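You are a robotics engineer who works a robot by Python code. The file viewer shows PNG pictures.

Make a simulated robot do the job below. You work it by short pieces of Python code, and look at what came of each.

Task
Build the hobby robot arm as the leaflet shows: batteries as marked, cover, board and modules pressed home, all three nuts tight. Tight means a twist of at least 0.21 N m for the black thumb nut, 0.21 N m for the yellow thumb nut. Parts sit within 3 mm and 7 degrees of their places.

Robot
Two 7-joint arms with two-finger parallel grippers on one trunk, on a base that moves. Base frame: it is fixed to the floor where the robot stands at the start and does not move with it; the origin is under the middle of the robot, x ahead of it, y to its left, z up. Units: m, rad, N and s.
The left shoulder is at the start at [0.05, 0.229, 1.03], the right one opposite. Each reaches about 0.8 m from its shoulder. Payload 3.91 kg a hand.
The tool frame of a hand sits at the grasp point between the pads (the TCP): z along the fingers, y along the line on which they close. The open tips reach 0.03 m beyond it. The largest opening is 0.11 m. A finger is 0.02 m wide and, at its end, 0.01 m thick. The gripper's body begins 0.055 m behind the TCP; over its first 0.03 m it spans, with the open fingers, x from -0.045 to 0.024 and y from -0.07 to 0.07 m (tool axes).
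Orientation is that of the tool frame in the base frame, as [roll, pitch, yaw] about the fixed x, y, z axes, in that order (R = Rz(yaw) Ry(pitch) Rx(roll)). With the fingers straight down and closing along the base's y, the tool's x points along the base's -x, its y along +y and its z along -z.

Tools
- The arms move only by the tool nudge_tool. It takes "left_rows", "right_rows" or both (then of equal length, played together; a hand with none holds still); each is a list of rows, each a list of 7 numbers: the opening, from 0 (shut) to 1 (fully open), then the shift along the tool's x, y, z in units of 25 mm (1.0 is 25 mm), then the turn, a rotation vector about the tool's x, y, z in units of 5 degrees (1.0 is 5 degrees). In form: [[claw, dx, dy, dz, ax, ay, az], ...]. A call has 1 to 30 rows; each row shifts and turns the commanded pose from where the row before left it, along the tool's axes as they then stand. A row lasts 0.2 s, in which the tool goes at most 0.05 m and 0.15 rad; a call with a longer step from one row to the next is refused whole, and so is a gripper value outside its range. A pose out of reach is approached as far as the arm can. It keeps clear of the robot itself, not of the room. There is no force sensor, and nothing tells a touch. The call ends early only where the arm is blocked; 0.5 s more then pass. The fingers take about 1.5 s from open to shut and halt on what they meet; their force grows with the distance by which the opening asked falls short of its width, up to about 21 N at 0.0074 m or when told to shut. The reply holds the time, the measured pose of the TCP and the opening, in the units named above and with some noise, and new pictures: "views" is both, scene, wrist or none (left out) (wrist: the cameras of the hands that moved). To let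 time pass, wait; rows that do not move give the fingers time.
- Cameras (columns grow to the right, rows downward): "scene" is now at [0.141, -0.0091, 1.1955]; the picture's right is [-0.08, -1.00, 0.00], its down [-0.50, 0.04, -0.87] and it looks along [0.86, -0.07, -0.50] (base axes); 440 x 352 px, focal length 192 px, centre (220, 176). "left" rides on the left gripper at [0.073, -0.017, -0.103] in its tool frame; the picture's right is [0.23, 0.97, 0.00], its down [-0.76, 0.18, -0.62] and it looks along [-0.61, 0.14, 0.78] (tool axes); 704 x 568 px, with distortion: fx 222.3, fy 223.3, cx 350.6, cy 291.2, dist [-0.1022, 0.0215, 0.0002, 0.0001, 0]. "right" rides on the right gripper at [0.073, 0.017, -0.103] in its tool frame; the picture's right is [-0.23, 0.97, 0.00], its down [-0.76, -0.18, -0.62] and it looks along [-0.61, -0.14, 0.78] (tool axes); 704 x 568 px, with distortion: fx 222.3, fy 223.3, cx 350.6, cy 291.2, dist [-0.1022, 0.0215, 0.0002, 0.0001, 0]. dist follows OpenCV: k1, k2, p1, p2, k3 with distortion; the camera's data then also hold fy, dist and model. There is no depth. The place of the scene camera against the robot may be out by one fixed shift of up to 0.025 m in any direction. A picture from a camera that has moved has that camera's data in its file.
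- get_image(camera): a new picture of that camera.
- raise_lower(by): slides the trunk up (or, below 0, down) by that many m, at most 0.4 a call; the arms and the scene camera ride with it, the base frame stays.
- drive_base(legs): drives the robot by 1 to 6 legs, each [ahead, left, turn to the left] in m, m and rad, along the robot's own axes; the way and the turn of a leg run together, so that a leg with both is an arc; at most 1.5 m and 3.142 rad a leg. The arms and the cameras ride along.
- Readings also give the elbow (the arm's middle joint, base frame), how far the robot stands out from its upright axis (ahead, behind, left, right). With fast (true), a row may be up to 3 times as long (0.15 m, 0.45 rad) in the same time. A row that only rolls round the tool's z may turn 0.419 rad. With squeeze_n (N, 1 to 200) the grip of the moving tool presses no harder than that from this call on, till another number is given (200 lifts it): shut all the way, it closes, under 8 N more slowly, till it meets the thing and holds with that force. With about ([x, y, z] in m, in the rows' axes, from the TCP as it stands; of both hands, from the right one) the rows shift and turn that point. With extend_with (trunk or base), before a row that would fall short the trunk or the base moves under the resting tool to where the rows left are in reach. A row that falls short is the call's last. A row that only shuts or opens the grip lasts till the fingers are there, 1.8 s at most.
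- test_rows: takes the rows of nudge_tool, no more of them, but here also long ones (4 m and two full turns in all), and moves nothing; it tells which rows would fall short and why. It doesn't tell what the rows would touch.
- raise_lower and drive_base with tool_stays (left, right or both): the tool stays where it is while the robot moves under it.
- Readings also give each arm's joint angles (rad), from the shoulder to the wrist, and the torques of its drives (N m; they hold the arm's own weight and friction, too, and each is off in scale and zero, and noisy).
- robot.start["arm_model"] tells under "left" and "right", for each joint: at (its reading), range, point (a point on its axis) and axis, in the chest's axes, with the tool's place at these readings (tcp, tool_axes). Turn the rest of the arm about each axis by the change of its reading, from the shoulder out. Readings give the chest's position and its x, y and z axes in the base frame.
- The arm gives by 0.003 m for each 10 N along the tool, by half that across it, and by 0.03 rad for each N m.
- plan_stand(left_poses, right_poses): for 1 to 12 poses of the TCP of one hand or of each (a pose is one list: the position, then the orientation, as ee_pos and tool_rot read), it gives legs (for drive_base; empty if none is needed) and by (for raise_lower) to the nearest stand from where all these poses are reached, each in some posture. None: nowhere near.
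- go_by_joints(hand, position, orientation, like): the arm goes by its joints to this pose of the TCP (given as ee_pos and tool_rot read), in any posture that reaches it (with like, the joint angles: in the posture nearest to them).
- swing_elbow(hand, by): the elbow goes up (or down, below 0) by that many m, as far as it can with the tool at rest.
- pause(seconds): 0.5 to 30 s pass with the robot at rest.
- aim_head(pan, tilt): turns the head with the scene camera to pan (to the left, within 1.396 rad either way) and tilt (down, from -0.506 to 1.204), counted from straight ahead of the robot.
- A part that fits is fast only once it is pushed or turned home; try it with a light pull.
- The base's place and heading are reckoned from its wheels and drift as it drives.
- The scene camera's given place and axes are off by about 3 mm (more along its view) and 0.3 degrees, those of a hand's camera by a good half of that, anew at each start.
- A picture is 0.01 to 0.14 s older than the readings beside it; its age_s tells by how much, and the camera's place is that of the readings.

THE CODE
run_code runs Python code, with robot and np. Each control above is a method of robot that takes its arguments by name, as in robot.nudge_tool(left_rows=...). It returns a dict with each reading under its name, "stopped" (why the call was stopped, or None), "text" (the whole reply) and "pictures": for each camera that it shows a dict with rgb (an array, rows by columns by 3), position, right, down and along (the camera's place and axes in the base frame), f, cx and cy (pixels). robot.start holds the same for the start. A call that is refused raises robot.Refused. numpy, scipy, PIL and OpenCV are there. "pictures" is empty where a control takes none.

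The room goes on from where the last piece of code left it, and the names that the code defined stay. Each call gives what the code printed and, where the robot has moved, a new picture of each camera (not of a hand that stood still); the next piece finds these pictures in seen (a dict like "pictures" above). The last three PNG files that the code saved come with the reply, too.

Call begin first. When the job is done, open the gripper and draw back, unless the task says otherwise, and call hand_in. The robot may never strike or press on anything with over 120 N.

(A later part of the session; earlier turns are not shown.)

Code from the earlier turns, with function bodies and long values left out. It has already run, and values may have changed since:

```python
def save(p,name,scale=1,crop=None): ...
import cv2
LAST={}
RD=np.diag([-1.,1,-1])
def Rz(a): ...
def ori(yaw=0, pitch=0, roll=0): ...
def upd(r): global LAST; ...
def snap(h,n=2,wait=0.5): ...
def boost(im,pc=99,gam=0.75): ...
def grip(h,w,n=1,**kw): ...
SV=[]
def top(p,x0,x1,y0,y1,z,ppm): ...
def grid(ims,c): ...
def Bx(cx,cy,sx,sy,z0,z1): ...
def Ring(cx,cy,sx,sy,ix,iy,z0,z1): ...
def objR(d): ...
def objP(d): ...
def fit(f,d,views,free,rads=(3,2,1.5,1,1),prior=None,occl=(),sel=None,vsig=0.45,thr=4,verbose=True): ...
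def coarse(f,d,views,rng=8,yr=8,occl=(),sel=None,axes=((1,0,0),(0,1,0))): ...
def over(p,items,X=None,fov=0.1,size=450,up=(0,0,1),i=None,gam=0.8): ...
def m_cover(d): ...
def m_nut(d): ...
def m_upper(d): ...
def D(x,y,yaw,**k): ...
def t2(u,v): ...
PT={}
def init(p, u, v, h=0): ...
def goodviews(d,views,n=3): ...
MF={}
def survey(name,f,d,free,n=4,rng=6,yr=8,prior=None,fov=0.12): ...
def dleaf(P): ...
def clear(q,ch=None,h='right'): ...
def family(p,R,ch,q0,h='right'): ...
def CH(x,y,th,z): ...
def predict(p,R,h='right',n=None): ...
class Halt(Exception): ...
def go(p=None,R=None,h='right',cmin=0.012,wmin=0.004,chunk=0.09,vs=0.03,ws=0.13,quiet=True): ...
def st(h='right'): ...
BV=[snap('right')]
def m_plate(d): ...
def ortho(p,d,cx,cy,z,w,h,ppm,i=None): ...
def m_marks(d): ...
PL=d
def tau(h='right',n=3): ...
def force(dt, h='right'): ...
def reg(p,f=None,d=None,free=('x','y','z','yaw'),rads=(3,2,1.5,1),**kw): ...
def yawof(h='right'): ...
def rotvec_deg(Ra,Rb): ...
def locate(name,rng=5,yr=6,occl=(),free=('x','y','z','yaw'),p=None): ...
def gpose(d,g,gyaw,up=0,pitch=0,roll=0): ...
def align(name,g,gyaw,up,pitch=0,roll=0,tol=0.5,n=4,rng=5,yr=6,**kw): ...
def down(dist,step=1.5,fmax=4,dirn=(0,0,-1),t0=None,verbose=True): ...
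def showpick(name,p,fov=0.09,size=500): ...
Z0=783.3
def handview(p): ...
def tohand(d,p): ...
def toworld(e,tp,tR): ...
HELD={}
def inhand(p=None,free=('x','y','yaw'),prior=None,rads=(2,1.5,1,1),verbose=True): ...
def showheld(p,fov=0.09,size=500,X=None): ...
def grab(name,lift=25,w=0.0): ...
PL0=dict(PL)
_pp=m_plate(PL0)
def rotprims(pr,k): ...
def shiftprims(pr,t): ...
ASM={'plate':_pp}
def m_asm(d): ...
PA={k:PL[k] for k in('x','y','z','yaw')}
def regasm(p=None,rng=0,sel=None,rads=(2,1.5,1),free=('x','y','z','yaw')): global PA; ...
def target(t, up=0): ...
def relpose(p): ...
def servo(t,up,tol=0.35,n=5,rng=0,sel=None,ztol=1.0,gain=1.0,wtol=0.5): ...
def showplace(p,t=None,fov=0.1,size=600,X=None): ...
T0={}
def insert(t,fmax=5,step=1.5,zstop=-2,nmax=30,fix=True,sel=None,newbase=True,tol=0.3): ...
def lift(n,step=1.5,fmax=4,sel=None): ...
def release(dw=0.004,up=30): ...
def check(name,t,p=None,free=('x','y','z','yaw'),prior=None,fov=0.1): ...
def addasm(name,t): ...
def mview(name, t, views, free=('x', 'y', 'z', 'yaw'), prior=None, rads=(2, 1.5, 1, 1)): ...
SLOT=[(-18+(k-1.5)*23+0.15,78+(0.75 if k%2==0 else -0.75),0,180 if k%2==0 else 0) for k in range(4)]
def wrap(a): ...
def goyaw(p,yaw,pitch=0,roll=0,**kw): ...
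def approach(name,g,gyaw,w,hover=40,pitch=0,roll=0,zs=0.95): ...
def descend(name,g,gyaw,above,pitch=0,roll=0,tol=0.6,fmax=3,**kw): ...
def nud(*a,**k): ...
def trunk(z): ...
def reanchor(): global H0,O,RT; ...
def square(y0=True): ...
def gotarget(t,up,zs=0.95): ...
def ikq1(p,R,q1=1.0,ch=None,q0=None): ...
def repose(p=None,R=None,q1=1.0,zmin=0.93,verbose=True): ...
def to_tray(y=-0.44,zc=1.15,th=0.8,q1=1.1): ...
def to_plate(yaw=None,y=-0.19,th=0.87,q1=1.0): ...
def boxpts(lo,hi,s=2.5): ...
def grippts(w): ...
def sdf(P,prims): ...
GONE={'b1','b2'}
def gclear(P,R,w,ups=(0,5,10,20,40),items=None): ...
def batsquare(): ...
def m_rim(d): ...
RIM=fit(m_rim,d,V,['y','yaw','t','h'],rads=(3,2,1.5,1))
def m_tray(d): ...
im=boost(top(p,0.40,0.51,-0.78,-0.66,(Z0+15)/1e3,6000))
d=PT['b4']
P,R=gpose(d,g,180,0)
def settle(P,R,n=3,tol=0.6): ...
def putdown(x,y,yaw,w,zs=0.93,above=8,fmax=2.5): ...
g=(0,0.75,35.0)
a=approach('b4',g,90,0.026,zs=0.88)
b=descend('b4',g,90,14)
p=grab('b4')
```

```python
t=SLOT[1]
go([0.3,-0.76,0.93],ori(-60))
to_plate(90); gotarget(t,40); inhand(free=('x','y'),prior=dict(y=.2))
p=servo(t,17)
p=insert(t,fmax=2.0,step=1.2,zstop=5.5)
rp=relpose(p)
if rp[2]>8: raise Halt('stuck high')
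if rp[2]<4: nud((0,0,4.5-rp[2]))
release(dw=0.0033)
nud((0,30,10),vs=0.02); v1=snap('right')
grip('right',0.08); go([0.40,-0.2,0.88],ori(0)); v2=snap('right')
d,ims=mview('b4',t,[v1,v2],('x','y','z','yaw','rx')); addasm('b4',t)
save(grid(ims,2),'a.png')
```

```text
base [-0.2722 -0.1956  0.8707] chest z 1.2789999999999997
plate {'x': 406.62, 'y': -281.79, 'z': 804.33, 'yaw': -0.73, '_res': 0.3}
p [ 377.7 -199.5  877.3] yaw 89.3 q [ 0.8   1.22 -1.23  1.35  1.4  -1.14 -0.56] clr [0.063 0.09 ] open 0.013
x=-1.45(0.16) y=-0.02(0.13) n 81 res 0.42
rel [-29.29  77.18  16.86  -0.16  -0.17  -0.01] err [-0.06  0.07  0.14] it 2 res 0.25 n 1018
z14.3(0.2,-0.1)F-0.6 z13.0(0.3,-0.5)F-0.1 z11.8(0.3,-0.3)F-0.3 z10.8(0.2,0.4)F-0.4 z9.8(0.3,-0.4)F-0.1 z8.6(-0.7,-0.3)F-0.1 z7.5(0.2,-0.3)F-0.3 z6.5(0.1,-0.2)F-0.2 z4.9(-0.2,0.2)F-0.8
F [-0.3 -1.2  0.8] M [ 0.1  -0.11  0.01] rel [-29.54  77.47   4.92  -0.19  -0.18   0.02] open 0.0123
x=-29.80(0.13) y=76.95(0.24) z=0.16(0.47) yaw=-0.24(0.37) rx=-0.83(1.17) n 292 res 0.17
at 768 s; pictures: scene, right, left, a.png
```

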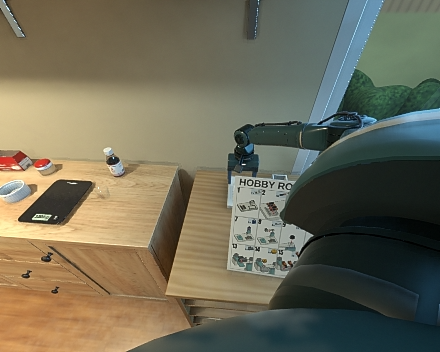

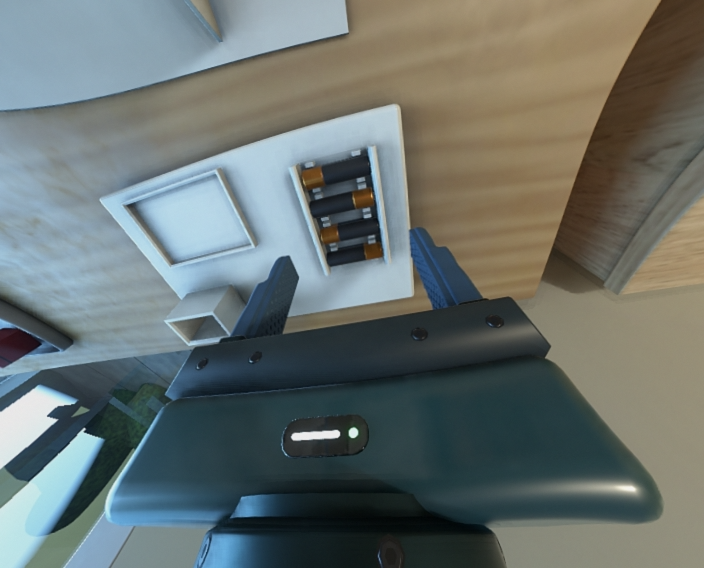

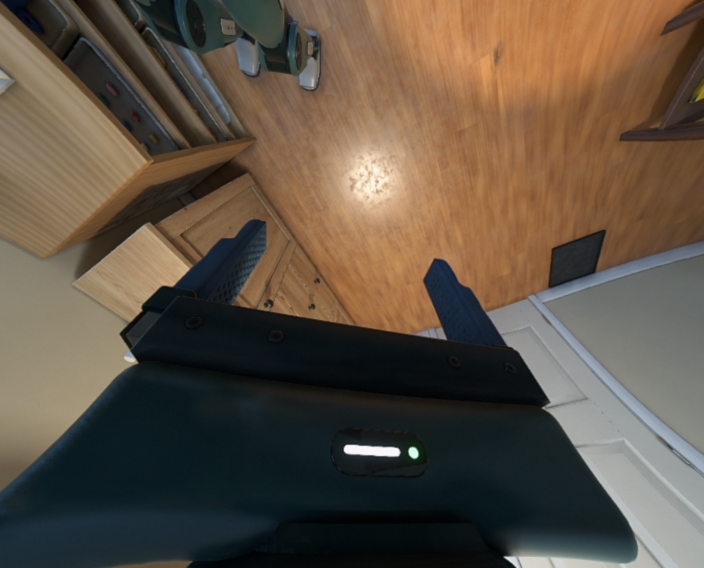

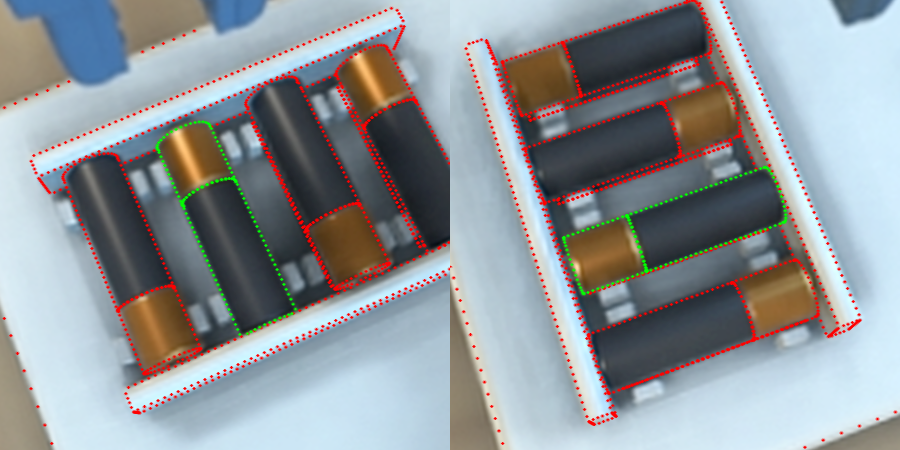

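```python
to_tray(th=0.7)
g=(0,0,52.5)
print(gclear(*gpose(PT['cover'],g,0),0.026))
a=approach('cover',g,0,0.026,hover=40)
V=[PT['cover']['_p']]
b=descend('cover',g,0,18); V.append(PT['cover']['_p'])
e=fit(m_cover,PT['cover'],V,['x','y','yaw','a','b','h','ha','hb','hh'],rads=(1.5,1,1)); PT['cover'].update({k:e[k] for k in('a','b','h','ha','hb','hh')})
p=grab('cover'); GONE.add('cover'); inhand(p,free=('x','y','z','yaw','rx','ry')); save(grid([a,showheld(p,size=450,fov=0.14,X=np.array([0,0,-.04]))],2),'a.png')
```

```text
base [-0.2723 -0.437   0.6887] chest z 1.2782
p [ 349.9 -761.9 1001.5] yaw -5.2 q [ 1.08  1.84 -1.1   1.49  1.7  -1.57  0.46] clr [0.134 0.14 ] open 0.0804
{'cover': 2.9, 'floor': 22.3}
p [ 225.2 -972.9  875.6] yaw -31.5 q [ 1.26  2.15 -1.84  1.31  1.9  -1.12  0.29] clr [0.239 0.24 ] open 0.0261
cover at [ 225.8 -973.9  783.2  -31.5] left err [ 1.1 -0.9  0.3] [ 0.  0. -0.] res 0.33 n 357 it 0
cover at [ 226.2 -973.   783.2  -31.4] left err [ 0.1  0.3 -0.4] [-0.   0.1  0.1] res 0.26 n 345 it 1
down [(4, -0.5), (7, 0.3), (10, 0.0), (13, 0.5), (16, -0.1), (17, 0.2)] F [-0.8  0.7 -0.2]
cover at [ 226.6 -972.8  783.2  -31.2] left err [-0.5 -0.1  0.6] [-0.1  0.1  0.3] res 0.3 n 334 it 1
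x=224.89(0.39) y=-972.12(0.39) yaw=-31.33(0.11) a=94.36(0.48) b=65.02(0.30) h=22.41(0.59) ha=33.32(0.33) hb=11.56(0.17) hh=12.33(0.42) n 697 res 0.13
opening 0.0107 in hand {'x': -2.16, 'y': 0.06, 'z': -51.91, 'yaw': 0.03, 'rx': -0.09, 'ry': 0.05}
x=-2.05(0.05) y=0.07(0.07) yaw=0.04(0.13) n 292 res 0.12
x=-2.03(0.11) y=0.00(0.16) z=-52.03(0.24) yaw=0.02(0.14) rx=-0.32(0.44) ry=0.05(0.24) n 295 res 0.13
at 800 s; pictures: scene, right, left, a.png
```

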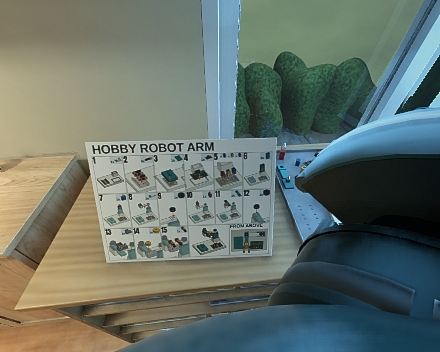

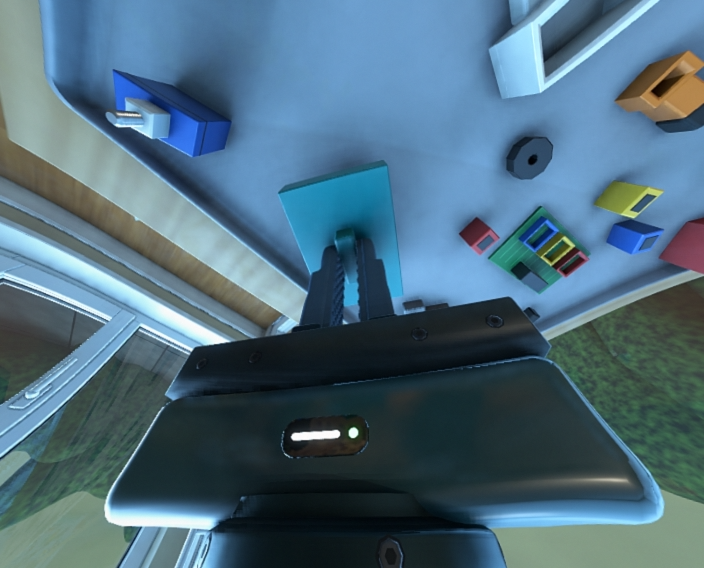

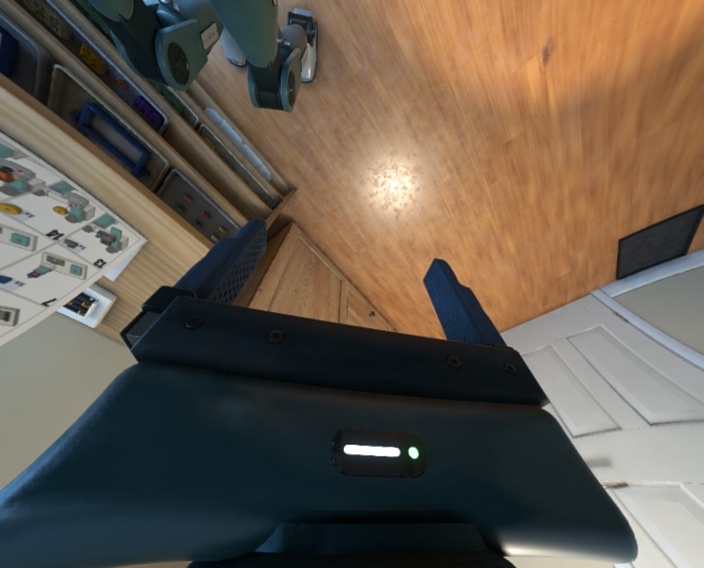

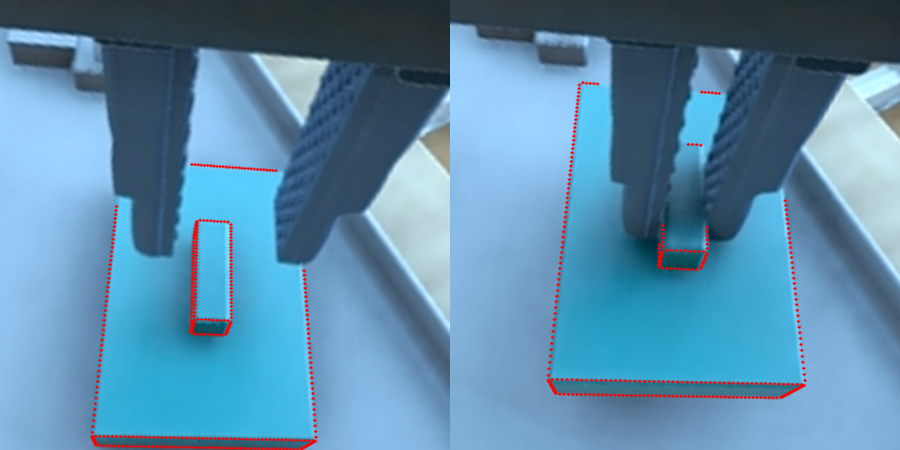

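```python
d0=dict(PT['cover']); d0.update(x=226.3,y=-972.9,yaw=-31.3,a=97.3,b=66.4,h=19.3,ha=34,hb=11.3,hh=13.9,z=Z0)
e=fit(m_cover,d0,V+[SV[1],SV[5],SV[2],SV[0]],['x','y','z','yaw','a','b','h','ha','hb','hh'],rads=(2,1.5,1,1),vsig=0.6); print(e['_off'])
for dd in(HELD['d'],PT['cover']): dd.update({k:e[k] for k in('a','b','h','ha','hb','hh')})
HELD['d'].update(x=-0.5,rx=0,ry=0)
inhand(p,free=('x','y','yaw')); inhand(p,free=('x','y','z','yaw'),prior=dict(z=3))
save(showheld(p,size=700,fov=0.11,X=np.array([0,0,-.04])),'a.png')
```

```text
x=226.41(0.29) y=-973.36(0.44) z=781.36(0.70) yaw=-31.26(0.07) a=97.37(0.30) b=66.60(0.21) h=19.87(0.21) ha=34.06(0.23) hb=11.35(0.12) hh=13.86(0.19) n 2688 res 0.21
[[ 0.3644  0.7853  0.2659]
 [-0.2126 -0.2771 -0.3243]
 [-0.321   0.5363  0.0678]
 [ 0.8431 -0.0036  0.1227]
 [-0.2228 -0.4595  0.1877]
 [-0.4515 -0.5799 -0.3127]]
x=-0.18(0.07) y=-0.34(0.08) yaw=-0.03(0.14) n 277 res 0.31
x=-0.12(0.08) y=-0.35(0.07) z=-52.91(0.29) yaw=0.01(0.14) n 289 res 0.25
at 800 s; pictures: a.png
```

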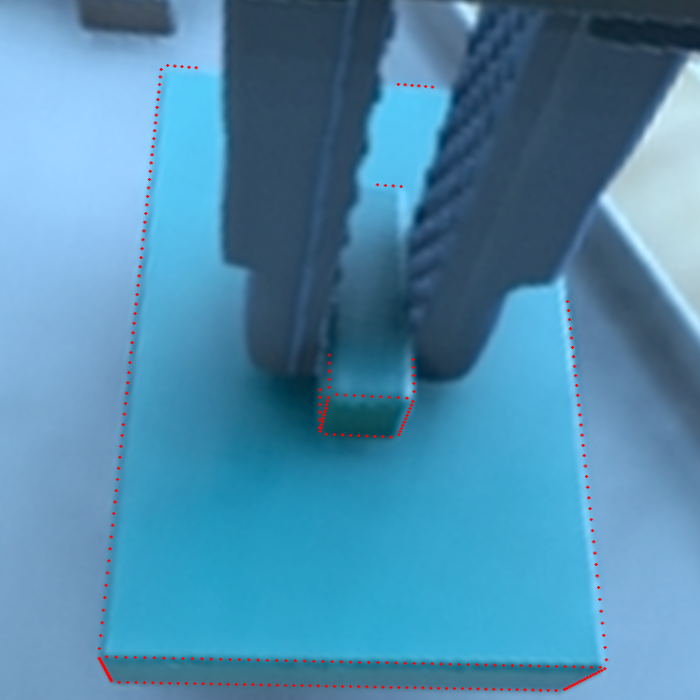

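```python
HELD['d'].update(x=-0.3,y=0,yaw=0,z=-52.3)
t=(-17.9,78,0,0)
to_plate(0); gotarget(t,45)
e=dict(HELD['d']); inhand(free=('x','y','yaw')); HELD['d']=e
p=servo(t,18); a=showplace(p,t,size=500,fov=0.14)
p=insert(t,fmax=5,step=1.2); b=showplace(p,t,size=500,fov=0.14)
save(grid([a,b],2),'a.png')
```

```text
base [-0.2747 -0.1961  0.8702] chest z 1.2775
plate {'x': 407.9, 'y': -282.13, 'z': 803.76, 'yaw': -0.6, '_res': 0.25}
p [ 386.9 -202.4  904. ] yaw -0.4 q [ 0.83  1.24 -1.19  1.34  1.42 -1.2   0.96] clr [0.038 0.107] open 0.0107
x=-0.69(0.08) y=-0.58(0.08) yaw=-0.06(0.15) n 251 res 0.39
rel [-17.6   78.02  18.21  -0.11  -0.12  -0.08] err [-0.3  -0.02 -0.21] it 1 res 0.37 n 1038
z16.0(0.3,0.1)F-0.5 z14.8(0.4,0.1)F-0.7 z14.6(0.3,1.0)F0.5 z14.4(0.1,0.3)F2.2 z12.0(0.3,-0.5)F0.9 z11.0(0.4,-0.7)F0.5 z9.9(0.4,-0.4)F0.8 z8.9(0.3,-0.7)F0.4 z7.8(0.4,-0.4)F0.7 z6.8(0.3,-0.7)F0.6 z4.9(0.3,-0.7)F0.0 z3.8(0.4,-0.4)F-0.1 z3.4(0.3,-0.5)F0.1 z0.8(0.7,-0.8)F-0.2 z0.8(0.8,-0.8)F-0.0 z0.9(0.8,-0.8)F2.1 z0.9(0.7,-0.8)F5.7
F [-3.1  1.6 -5.7] M [ 0.3  -0.01 -0.04] rel [-17.19  77.15   0.94  -0.23  -0.01   0.22] open 0.0107
at 845 s; pictures: scene, right, left, a.png
```

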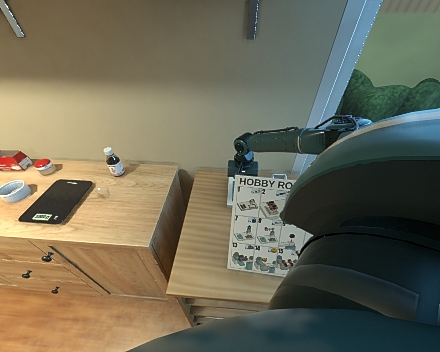

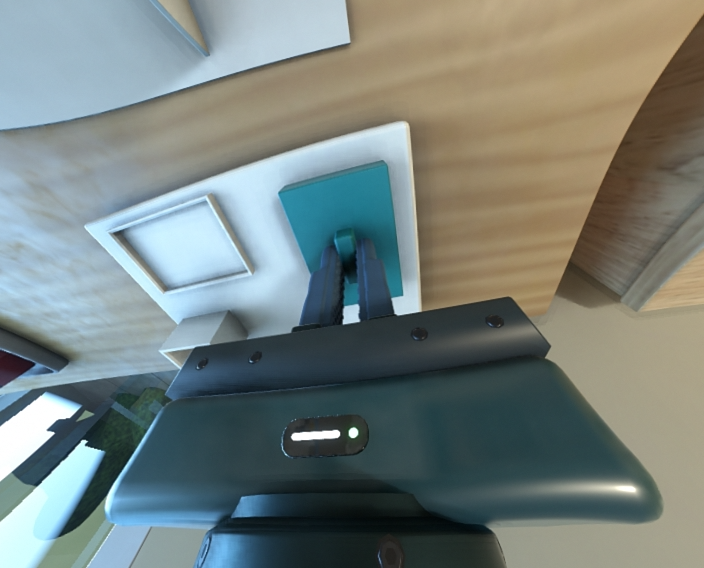

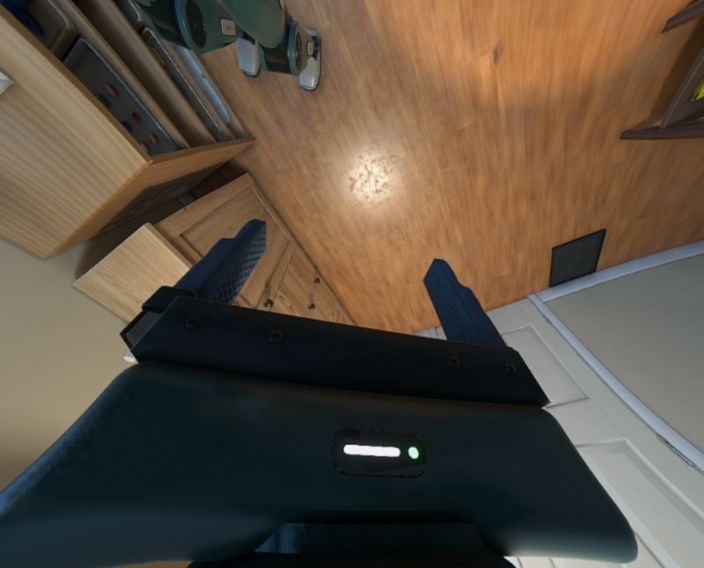

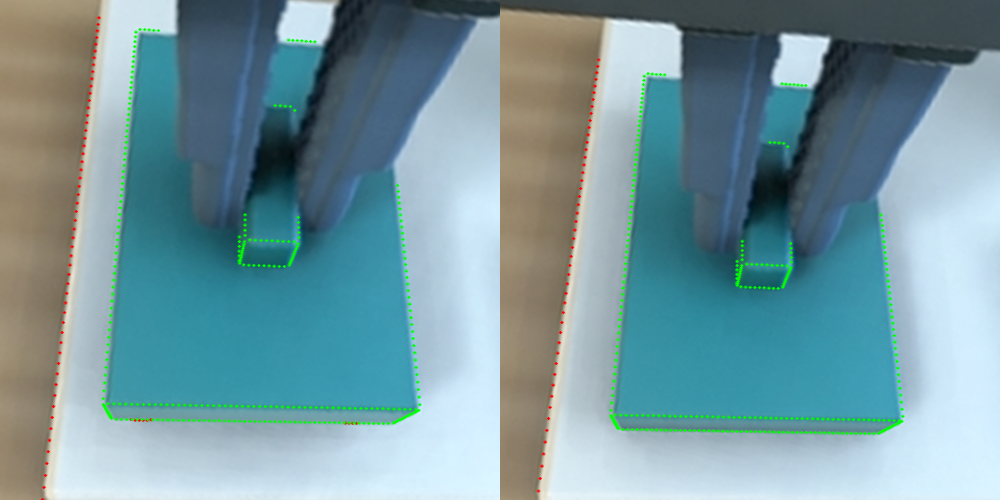

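```python
p=insert(t,fmax=17,newbase=False,fix=False,nmax=8)
p=lift(11,fmax=2.5)
```

```text
z0.8(0.8,-0.8)F8.2 z0.9(0.8,-0.8)F10.1 z0.9(0.7,-0.8)F13.9 z0.8(0.7,-0.8)F17.7
F [ -0.3   4.8 -17.7] M [ 0.31 -0.1  -0.06] rel [-17.18  77.2    0.81  -0.26  -0.02   0.16] open 0.0107
z0.8 F14.1 z0.9 F12.4 z0.9 F10.0 z0.9 F6.7 z0.9 F3.2 z0.6 F0.3 z0.5 F-1.5 z0.6 F-5.3
at 861 s; pictures: scene
```

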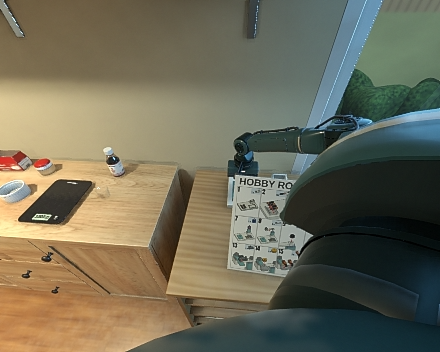

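```python
def unload(target=0.5,n=6):
    for i in range(n):
        F,M=force(tau(n=2)-T0['t'])
        if abs(-F[2]-target)<1.3: break
        nud((0,0,float(np.clip((-F[2]-target)/2.4,-3,3))))
    return F
def letgo(dw=0.008,up=35):
    print('F at release',np.round(unload(),1)); grip('right',LAST['right_opening']+dw); upd(robot.pause(seconds=0.5)); HELD.clear(); nud((0,0,up),vs=0.006)
letgo()
grip('right',0.06); nud((10,-20,10),vs=0.02); v1=snap('right')
go([0.39,-0.22,0.92],ori(80)); v2=snap('right')
d,ims=mview('cover',t,[v1,v2],('x','y','z','yaw','a','b','h','hb','ha','hh'),prior=dict(z=0.05))
PT['cover'].update({k:d[k] for k in('a','b','h','ha','hb','hh')})
for k in('b1','b2','b3','b4'): ASM.pop(k)
ASM['plate']=_pp[:9]; addasm('cover',(d['x'],d['y'],0,0))
def m_board(d):
    o=[Bx(0,0,d['a'],d['b'],0,d['h']),Bx(d['cx'],0,d['ca'],d['cb'],d['h'],d['h']+d['ch'])]
    for k in(-1,0,1): o+=Ring(d['sx'],k*d['sp'],d['sa'],d['sb'],d['sia'],d['sib'],d['h'],d['h']+d['sh'])
    return o
PT['board']=D(372,-853,-73,a=58,b=88,h=2,cx=19,ca=12,cb=32,ch=16,sx=-12,sp=29,sa=25,sb=19,sia=20,sib=14,sh=6); MF['board']=m_board
to_tray(th=0.75)
V=[]
for P,y in(([0.37,-0.85,0.92],0),([0.37,-0.85,0.90],-75),([0.36,-0.83,0.91],90)):
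    goyaw(P,y); V.append(snap('right'))
d=coarse(m_board,PT['board'],V,10,6)
d=fit(m_board,d,V,['x','y','yaw','a','b','h','cx','ca','cb','ch','sx','sp','sa','sb','sia','sib','sh'],rads=(3,2,1.5,1,1),prior=dict(h=1,sh=1,sa=1,sb=1,sia=1,sib=1)); PT['board']=d
save(grid(ims+[over(p,[(m_board,d)],fov=0.13,i=i) for i,p in enumerate(V)],3),'a.png')
```

```text
F at release [-3.   1.5 -0.8]
x=-17.80(0.13) y=77.19(0.13) z=-0.00(0.05) yaw=-0.24(0.13) a=95.58(0.25) b=65.45(0.24) h=22.45(0.42) hb=9.96(0.19) ha=34.71(0.32) hh=11.93(0.43) n 659 res 0.19
base [-0.2745 -0.4389  0.7523] chest z 1.2759000000000003
p [ 348.4 -761.9 1004.9] yaw 36.7 q [ 1.06  1.96 -1.15  1.52  1.75 -1.52 -0.29] clr [0.147 0.113] open 0.0599
x=373.25(0.27) y=-856.06(0.27) yaw=-73.71(0.06) a=59.56(0.20) b=89.86(0.25) h=2.82(0.51) cx=21.04(0.12) ca=11.91(0.15) cb=31.59(0.22) ch=17.94(0.34) sx=-12.37(0.07) sp=29.14(0.08) sa=23.31(0.13) sb=19.74(0.10) sia=23.14(0.14) sib=14.55(0.11) sh=8.21(0.21) n 3210 res 0.18
at 894 s; pictures: scene, right, left, a.png
```

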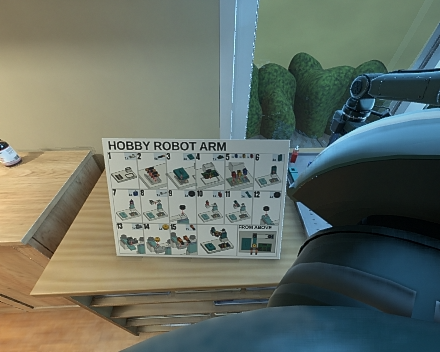

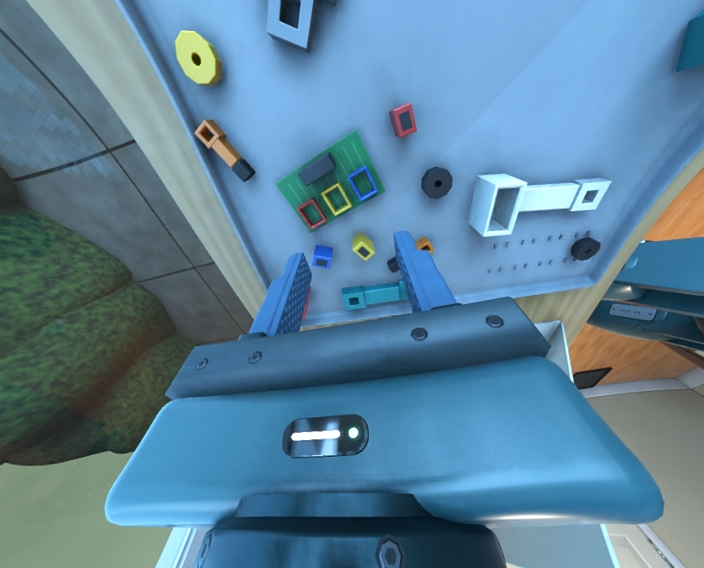

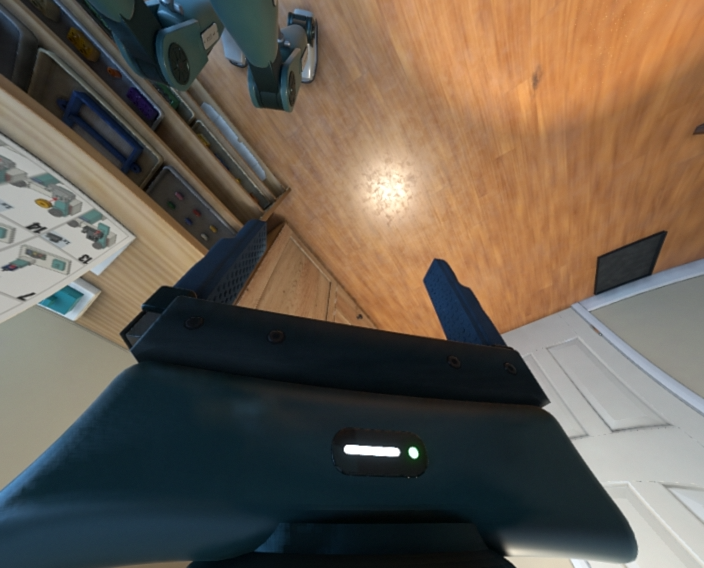

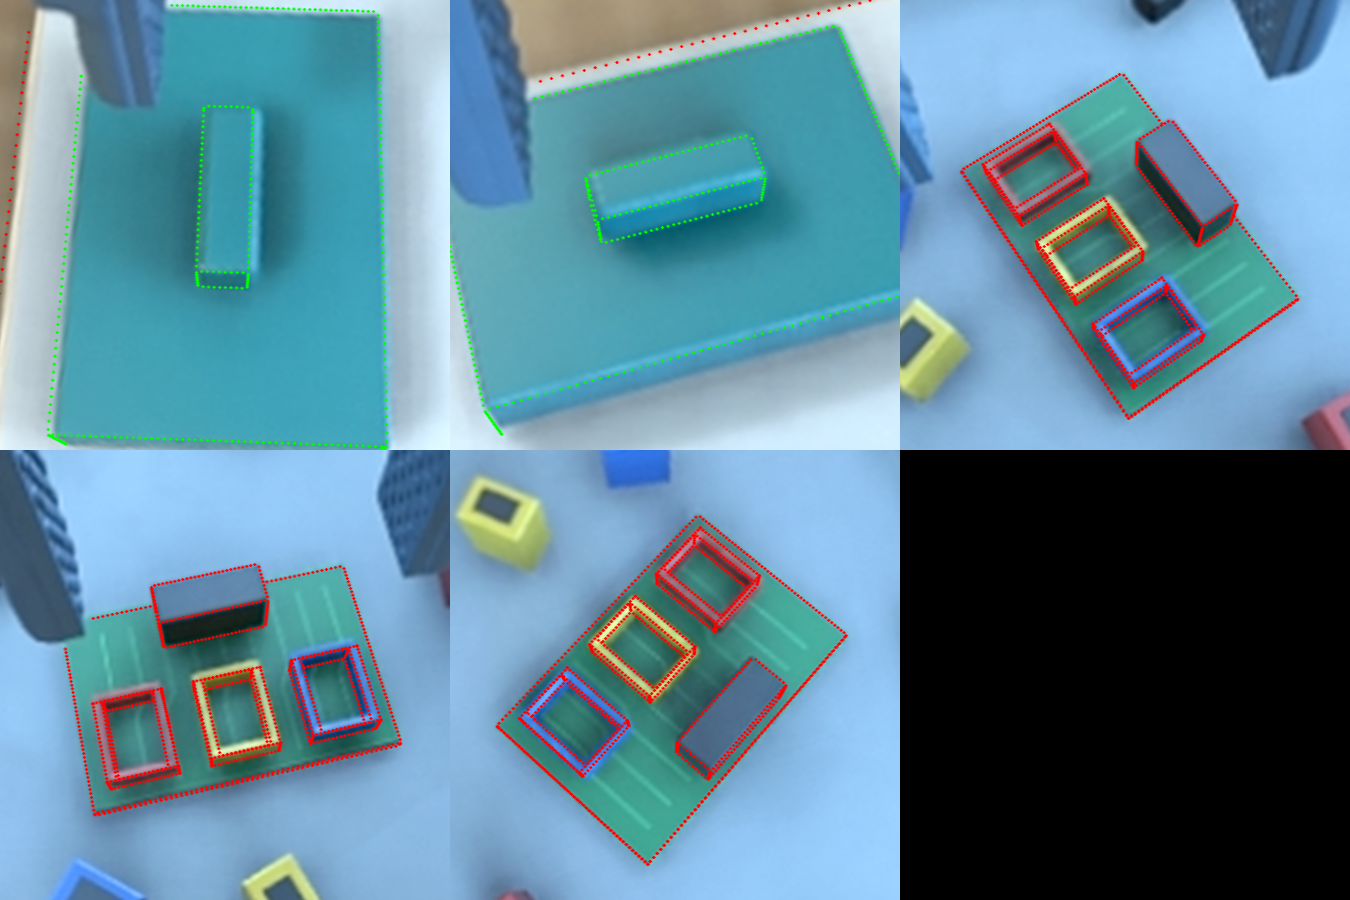

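```python
PT['cover'].update(a=97.3,b=66.4,h=19.5,ha=34,hb=11.4,hh=13.9)
ASM.pop('cover')
def jointfit(name,t,views,free,prior=None,rads=(2.5,2,1.5,1,1),fov=0.14):
    f0=MF[name]; k=round(t[3]/90); base_=m_asm(0)
    def f(d): return base_+shiftprims(rotprims(f0(d),k),(d['px'],d['py'],d['pz']))
    d=dict(PT[name]); d.update(PA); d.update(px=t[0],py=t[1],pz=t[2],rx=0,ry=0)
    d=fit(f,d,views,['x','y','z','yaw']+list(free),rads=rads,prior=prior,vsig=0.8)
    return d,[over(p,[(f,d)],X=objP(d)+objR(d)@np.array(t[:3])*1e-3+[0,0,.01],fov=fov,i=i) for i,p in enumerate(views)]
d,ims=jointfit('cover',(-17.9,78,0,0),[v1,v2],['px','py','h','hh'])
PT['cover'].update(h=d['h'],hh=d['hh']); addasm('cover',(d['px'],d['py'],0,0))
e=dict(PT['board']); e.update(sa=25.7,sia=20.6,sx=-12,h=2.5)
PT['board']=fit(m_board,e,V,['x','y','yaw','sx','sa','sia','sb','sib','sh','h','ch'],rads=(1,1),prior=dict(sa=.2,sia=.2,sx=.3,h=.3))
g=(21,0,41.5); print(gclear(*gpose(PT['board'],g,90),0.018))
a=approach('board',g,90,0.018,hover=35,zs=0.9); b=descend('board',g,90,15,tol=0.5)
p=grab('board'); GONE.add('board'); inhand(p,free=('x','y','z','yaw','rx','ry'))
save(grid(ims+[showheld(p,size=450,fov=0.13,X=np.array([0,-0.02,-.04]))],3),'a.png')
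```

```text
x=404.75(0.57) y=-279.65(0.57) z=803.00(0.57) yaw=-0.10(0.03) px=-17.19(0.10) py=78.80(0.10) h=18.37(0.21) hh=12.94(0.37) n 2744 res 0.24
x=373.26(0.26) y=-856.09(0.27) yaw=-73.69(0.06) sx=-11.25(0.06) sa=25.64(0.10) sia=20.67(0.11) sb=19.68(0.10) sib=14.55(0.11) sh=8.39(0.21) h=2.69(0.21) ch=17.88(0.30) n 3063 res 0.18
{'board': 0.6, 'floor': 11.5}
p [ 377.6 -876.3  860.7] yaw 16.3 q [ 1.13  1.75 -1.72  0.96  2.   -1.16 -0.43] clr [0.179 0.099] open 0.0178
board at [ 374.3 -856.   783.4  -73.8] left err [ 2.4 -0.8 -1.1] [-0.2 -0.2 -0.1] res 0.26 n 857 it 0
board at [ 373.8 -856.3  783.3  -73.7] left err [-0.5  0.   1.2] [ 0.2 -0.1  0.4] res 0.3 n 795 it 3
down [(4, -0.3), (7, 0.6), (10, -0.5), (13, 1.0), (14, 0.5)] F [ 0.4 -1.  -0.5]
board at [ 374.  -855.8  783.4  -73.7] left err [ 0.3  0.2 -0.4] [ 0.2 -0.1  0.4] res 0.36 n 755 it 0
opening 0.0122 in hand {'x': 0.45, 'y': 20.8, 'z': -41.9, 'yaw': -89.79, 'rx': 0.19, 'ry': 0.2}
x=0.55(0.05) y=20.78(0.05) yaw=-89.80(0.10) n 759 res 0.34
x=0.44(0.11) y=20.72(0.06) z=-41.75(0.20) yaw=-89.78(0.10) rx=-0.23(0.27) ry=-0.32(0.33) n 753 res 0.3
at 914 s; pictures: scene, right, a.png
```

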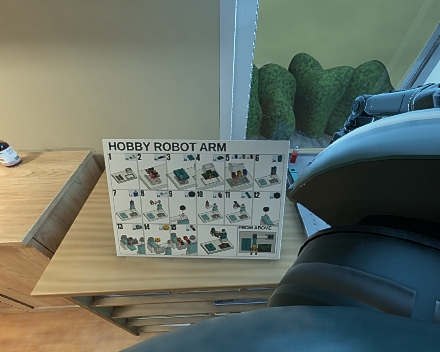

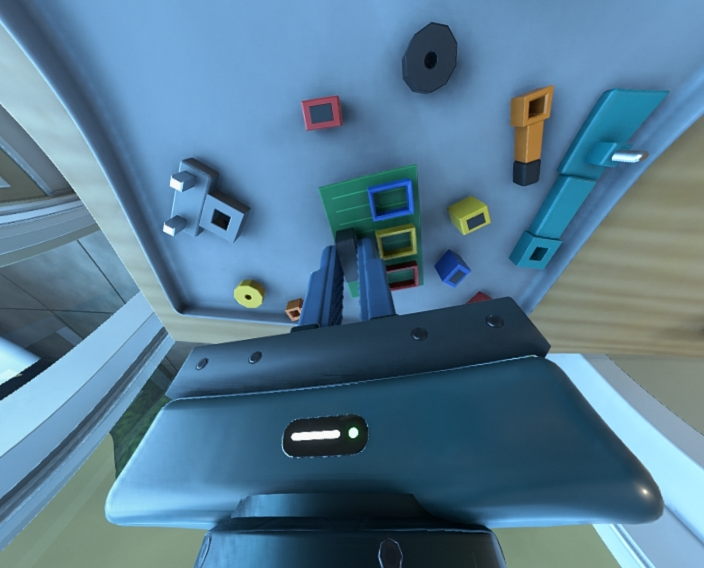

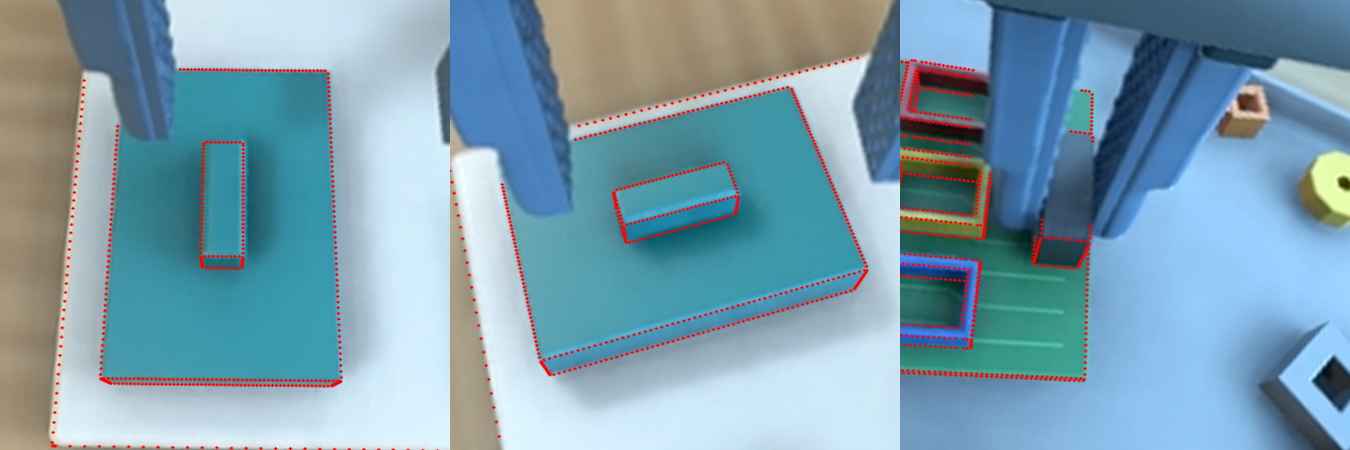

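```python
HELD['d'].update(yaw=-90,rx=0,ry=0,x=0.5,y=20.85,z=-41.8)
def noplate(P): return (np.abs(P[:,0])<83)&(np.abs(P[:,1])<127)
def selF(P): return noplate(P)&(P[:,1]<20)
t=(-43,-55.1,0,0)
to_plate(90); gotarget(t,50)
for s in(None,noplate,selF):
    p=regasm(sel=s); print(np.round(relpose(p),2),PA['_res'],PA['_n'])
p=servo(t,13,sel=noplate); 
for s in(None,noplate,selF):
    p=regasm(p,sel=s); print(np.round(relpose(p),2),PA['_res'],PA['_n'])
save(showplace(p,t,size=900,fov=0.16),'a.png')
```

```text
base [-0.2774 -0.1938  0.8702] chest z 1.2766000000000002
plate {'x': 402.82, 'y': -282.23, 'z': 803.34, 'yaw': -0.43, '_res': 0.28}
p [ 381.  -336.3  894.3] yaw 89.4 q [ 0.7   1.54 -1.33  1.42  1.65 -0.95 -0.84] clr [0.088 0.088] open 0.0122
[-44.5  -54.55  48.81  -0.08  -0.09  -0.14] 0.2439269636849407 675
[-44.94 -55.04  50.21  -0.38  -0.09  -0.14] 0.25703362304786503 628
[-44.81 -54.88  49.96  -0.34  -0.09  -0.14] 0.26313709683837566 581
rel [-43.43 -56.27  14.26   0.24  -0.02  -0.13] err [ 0.44  1.17 -1.26] it 4 res 0.32 n 546
[-41.97 -55.38  11.76   0.65  -0.02  -0.13] 0.2690948898918316 704
[-42.19 -55.65  12.11   0.68  -0.02  -0.13] 0.19783843391156386 513
[-42.26 -55.69  12.22   0.68  -0.02  -0.13] 0.21868332142171248 511
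at 936 s; pictures: scene, right, left, a.png
```

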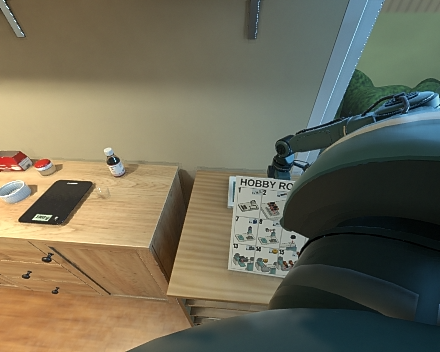

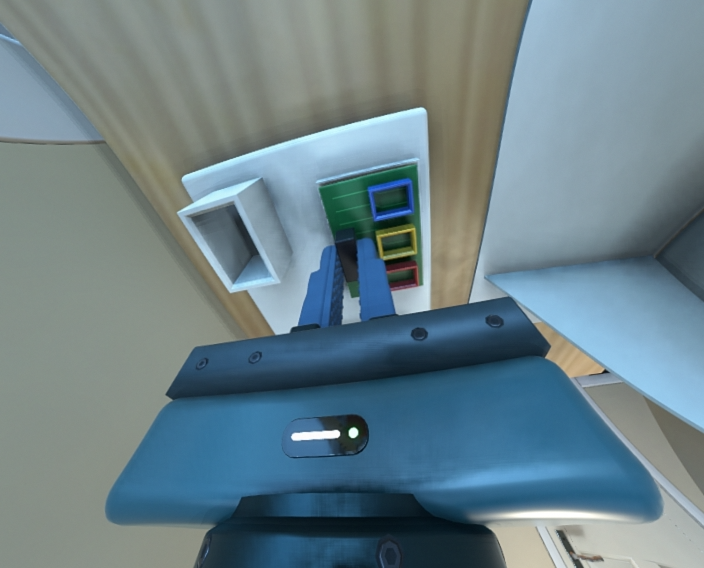

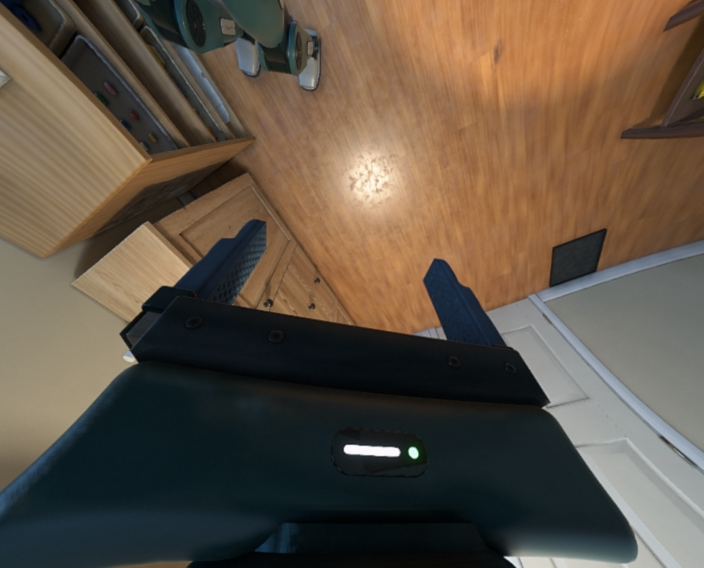

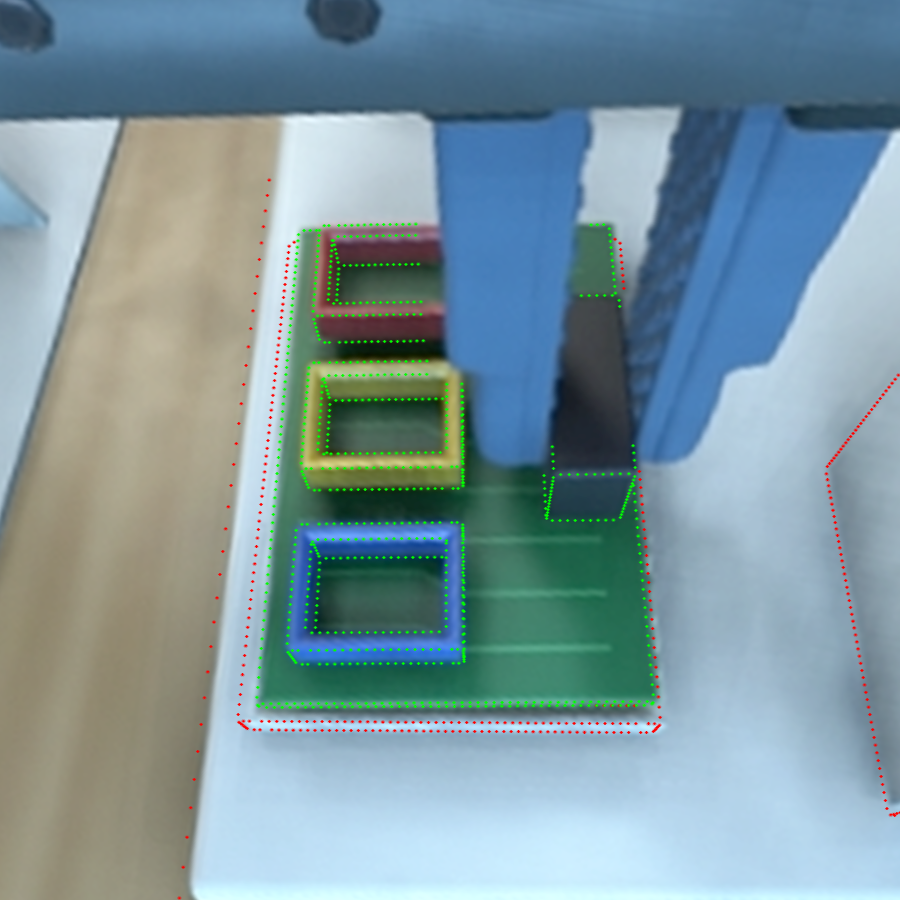

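```python
def m_plate2(d): return [Bx(d['ox'],d['oy'],d['a'],d['b'],-20,d['zt'])]+m_plate(d)[1:]
e=dict(PL); e.update(PL0); e.update(ox=0,oy=0,zt=-1.2,a=169,b=259,x=405.45,y=-280.0,z=803.5,yaw=-0.5)
e=fit(m_plate2,e,BV[1:],['x','y','z','yaw','ox','oy','a','b','zt','sx','sy','sa','sb','sia','sib','sh','fx','fy','fh'],rads=(1.5,1,1,1),vsig=0.5); print(e['_off'].mean(0))
PL2=e; ASM['plate']=m_plate2(e)[:9]; ASM.pop('cover')
d,ims=jointfit('cover',(-17.9,78,0,0),[v1,v2],['px','py','h','hh'],prior=dict(z=.3))
PT['cover'].update(h=d['h'],hh=d['hh']); addasm('cover',(d['px'],d['py'],0,0))
PAM=dict(PA)
def regasm(p=None,rng=0,sel=None,rads=(2,1.5,1),free=('x','y','z'),zp=0.15):
    global PA
    p=p or snap('right'); occ=[(MF[HELD['n']],toworld(HELD['d'],p['tp'],p['tR']))] if HELD else []
    d={k:PAM[k] for k in('x','y','z','yaw')}
    if rng: d=coarse(m_asm,d,[p],rng,0,occ); rads=(4,3,2,1.5,1); free=('x','y','z','yaw'); zp=1
    PA=fit(m_asm,d,[p],list(free),rads=rads,occl=occ,sel=sel,prior=dict(z=zp),verbose=False); return p
def stance(views):
    global PAM,PA
    out=[]
    for p in views:
        regasm(p,rng=4 if out else 10); out.append([PA[k] for k in('x','y','z','yaw','_res')])
        if len(out)==1: PAM=dict(PA)
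    m=np.mean(out,0); print('stance',np.round(m,2),'sd',np.round(np.std(out,0),2)); PA=dict(zip(('x','y','z','yaw'),map(float,m))); reanchor(); PAM=dict(PA)
def survey_plate(z=0.97,pts=((0.39,-0.28),(0.40,-0.33),(0.39,-0.24))):
    vs=[]
    for x,y in pts: go([x,y,z]); vs.append(snap('right'))
    stance(vs); return vs
nud((0,0,60),vs=0.02); vs=survey_plate(0.94,((0.40,-0.33),(0.41,-0.27),(0.39,-0.22),(0.36,-0.27)))
gotarget(t,30); p=servo(t,13)
for s in(None,noplate,selF):
    p=regasm(p,sel=s); print(np.round(relpose(p),2),PA['_res'],PA['_n'])
p=regasm(p); save(showplace(p,t,size=800,fov=0.19),'a.png')
```

```text
x=405.60(0.18) y=-279.76(0.18) z=803.62(0.20) yaw=-0.42(0.02) ox=-0.09(0.06) oy=0.20(0.06) a=168.91(0.14) b=258.84(0.16) zt=-2.36(0.14) sx=44.76(0.08) sy=-84.60(0.08) sa=39.09(0.10) sb=58.92(0.10) sia=30.72(0.13) sib=50.29(0.15) sh=41.73(0.13) fx=-43.03(0.05) fy=-56.09(0.06) fh=7.22(0.13) n 15296 res 0.18
[-0.0001 -0.0001 -0.    ]
x=405.04(0.57) y=-279.36(0.57) z=804.51(0.27) yaw=-0.26(0.03) px=-17.71(0.09) py=78.42(0.08) h=17.90(0.21) hh=12.94(0.36) n 2761 res 0.2
stance [ 406.14 -279.91  803.43   -0.53    0.23] sd [0.49 0.15 0.74 0.07 0.02]
p [ 382.5 -335.5  874.7] yaw 89.7 q [ 0.61  1.49 -1.26  1.36  1.65 -0.92 -0.86] clr [0.077 0.087] open 0.0122
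rel [-43.2  -55.21  13.62   0.16   0.2    0.08] err [ 0.2   0.11 -0.62] it 1 res 0.28 n 790
[-43.2  -55.21  13.62   0.16   0.2    0.08] 0.2811923499647171 790
[-43.26 -55.4   13.71   0.16   0.2    0.08] 0.23546628123645483 612
[-43.26 -55.4   13.71   0.16   0.2    0.08] 0.23546628123645483 612
at 946 s; pictures: scene, a.png
```

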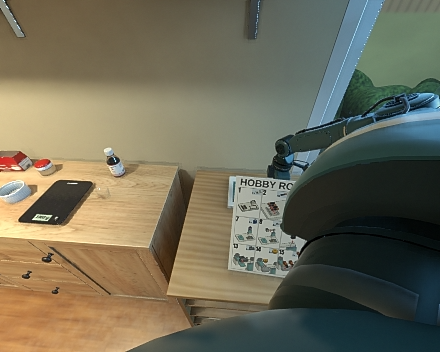

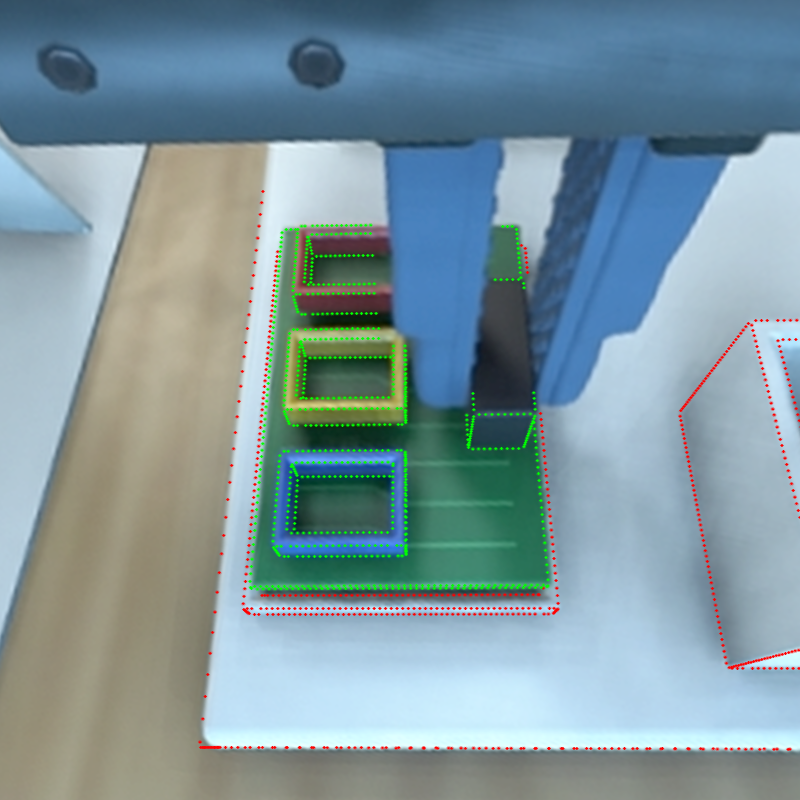

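```python
t=(-43,-55.0,0,0)
p=insert(t,fmax=4,step=1.2); save(showplace(p,t,size=700,fov=0.15),'a.png')
```

```text
z9.9(-0.9,-0.4)F-0.3 z8.7(0.1,0.7)F-0.5 z7.8(-0.0,0.5)F-0.2 z6.7(0.1,-0.4)F0.0 z5.1(0.1,-0.3)F-0.4 z4.9(-0.4,0.3)F0.5 z3.4(-0.3,0.4)F0.1 z-0.1(0.8,0.4)F0.1 z0.7(-0.2,0.1)F1.4 z0.2(-0.6,0.6)F2.6 z0.2(-0.6,0.5)F4.0 z0.2(-0.6,0.5)F6.0
F [ 1.4 -2.7 -6. ] M [0.05 0.01 0.04] rel [-43.62 -54.45   0.23   0.12   0.17   0.05] open 0.0122
at 965 s; pictures: scene, right, a.png
```

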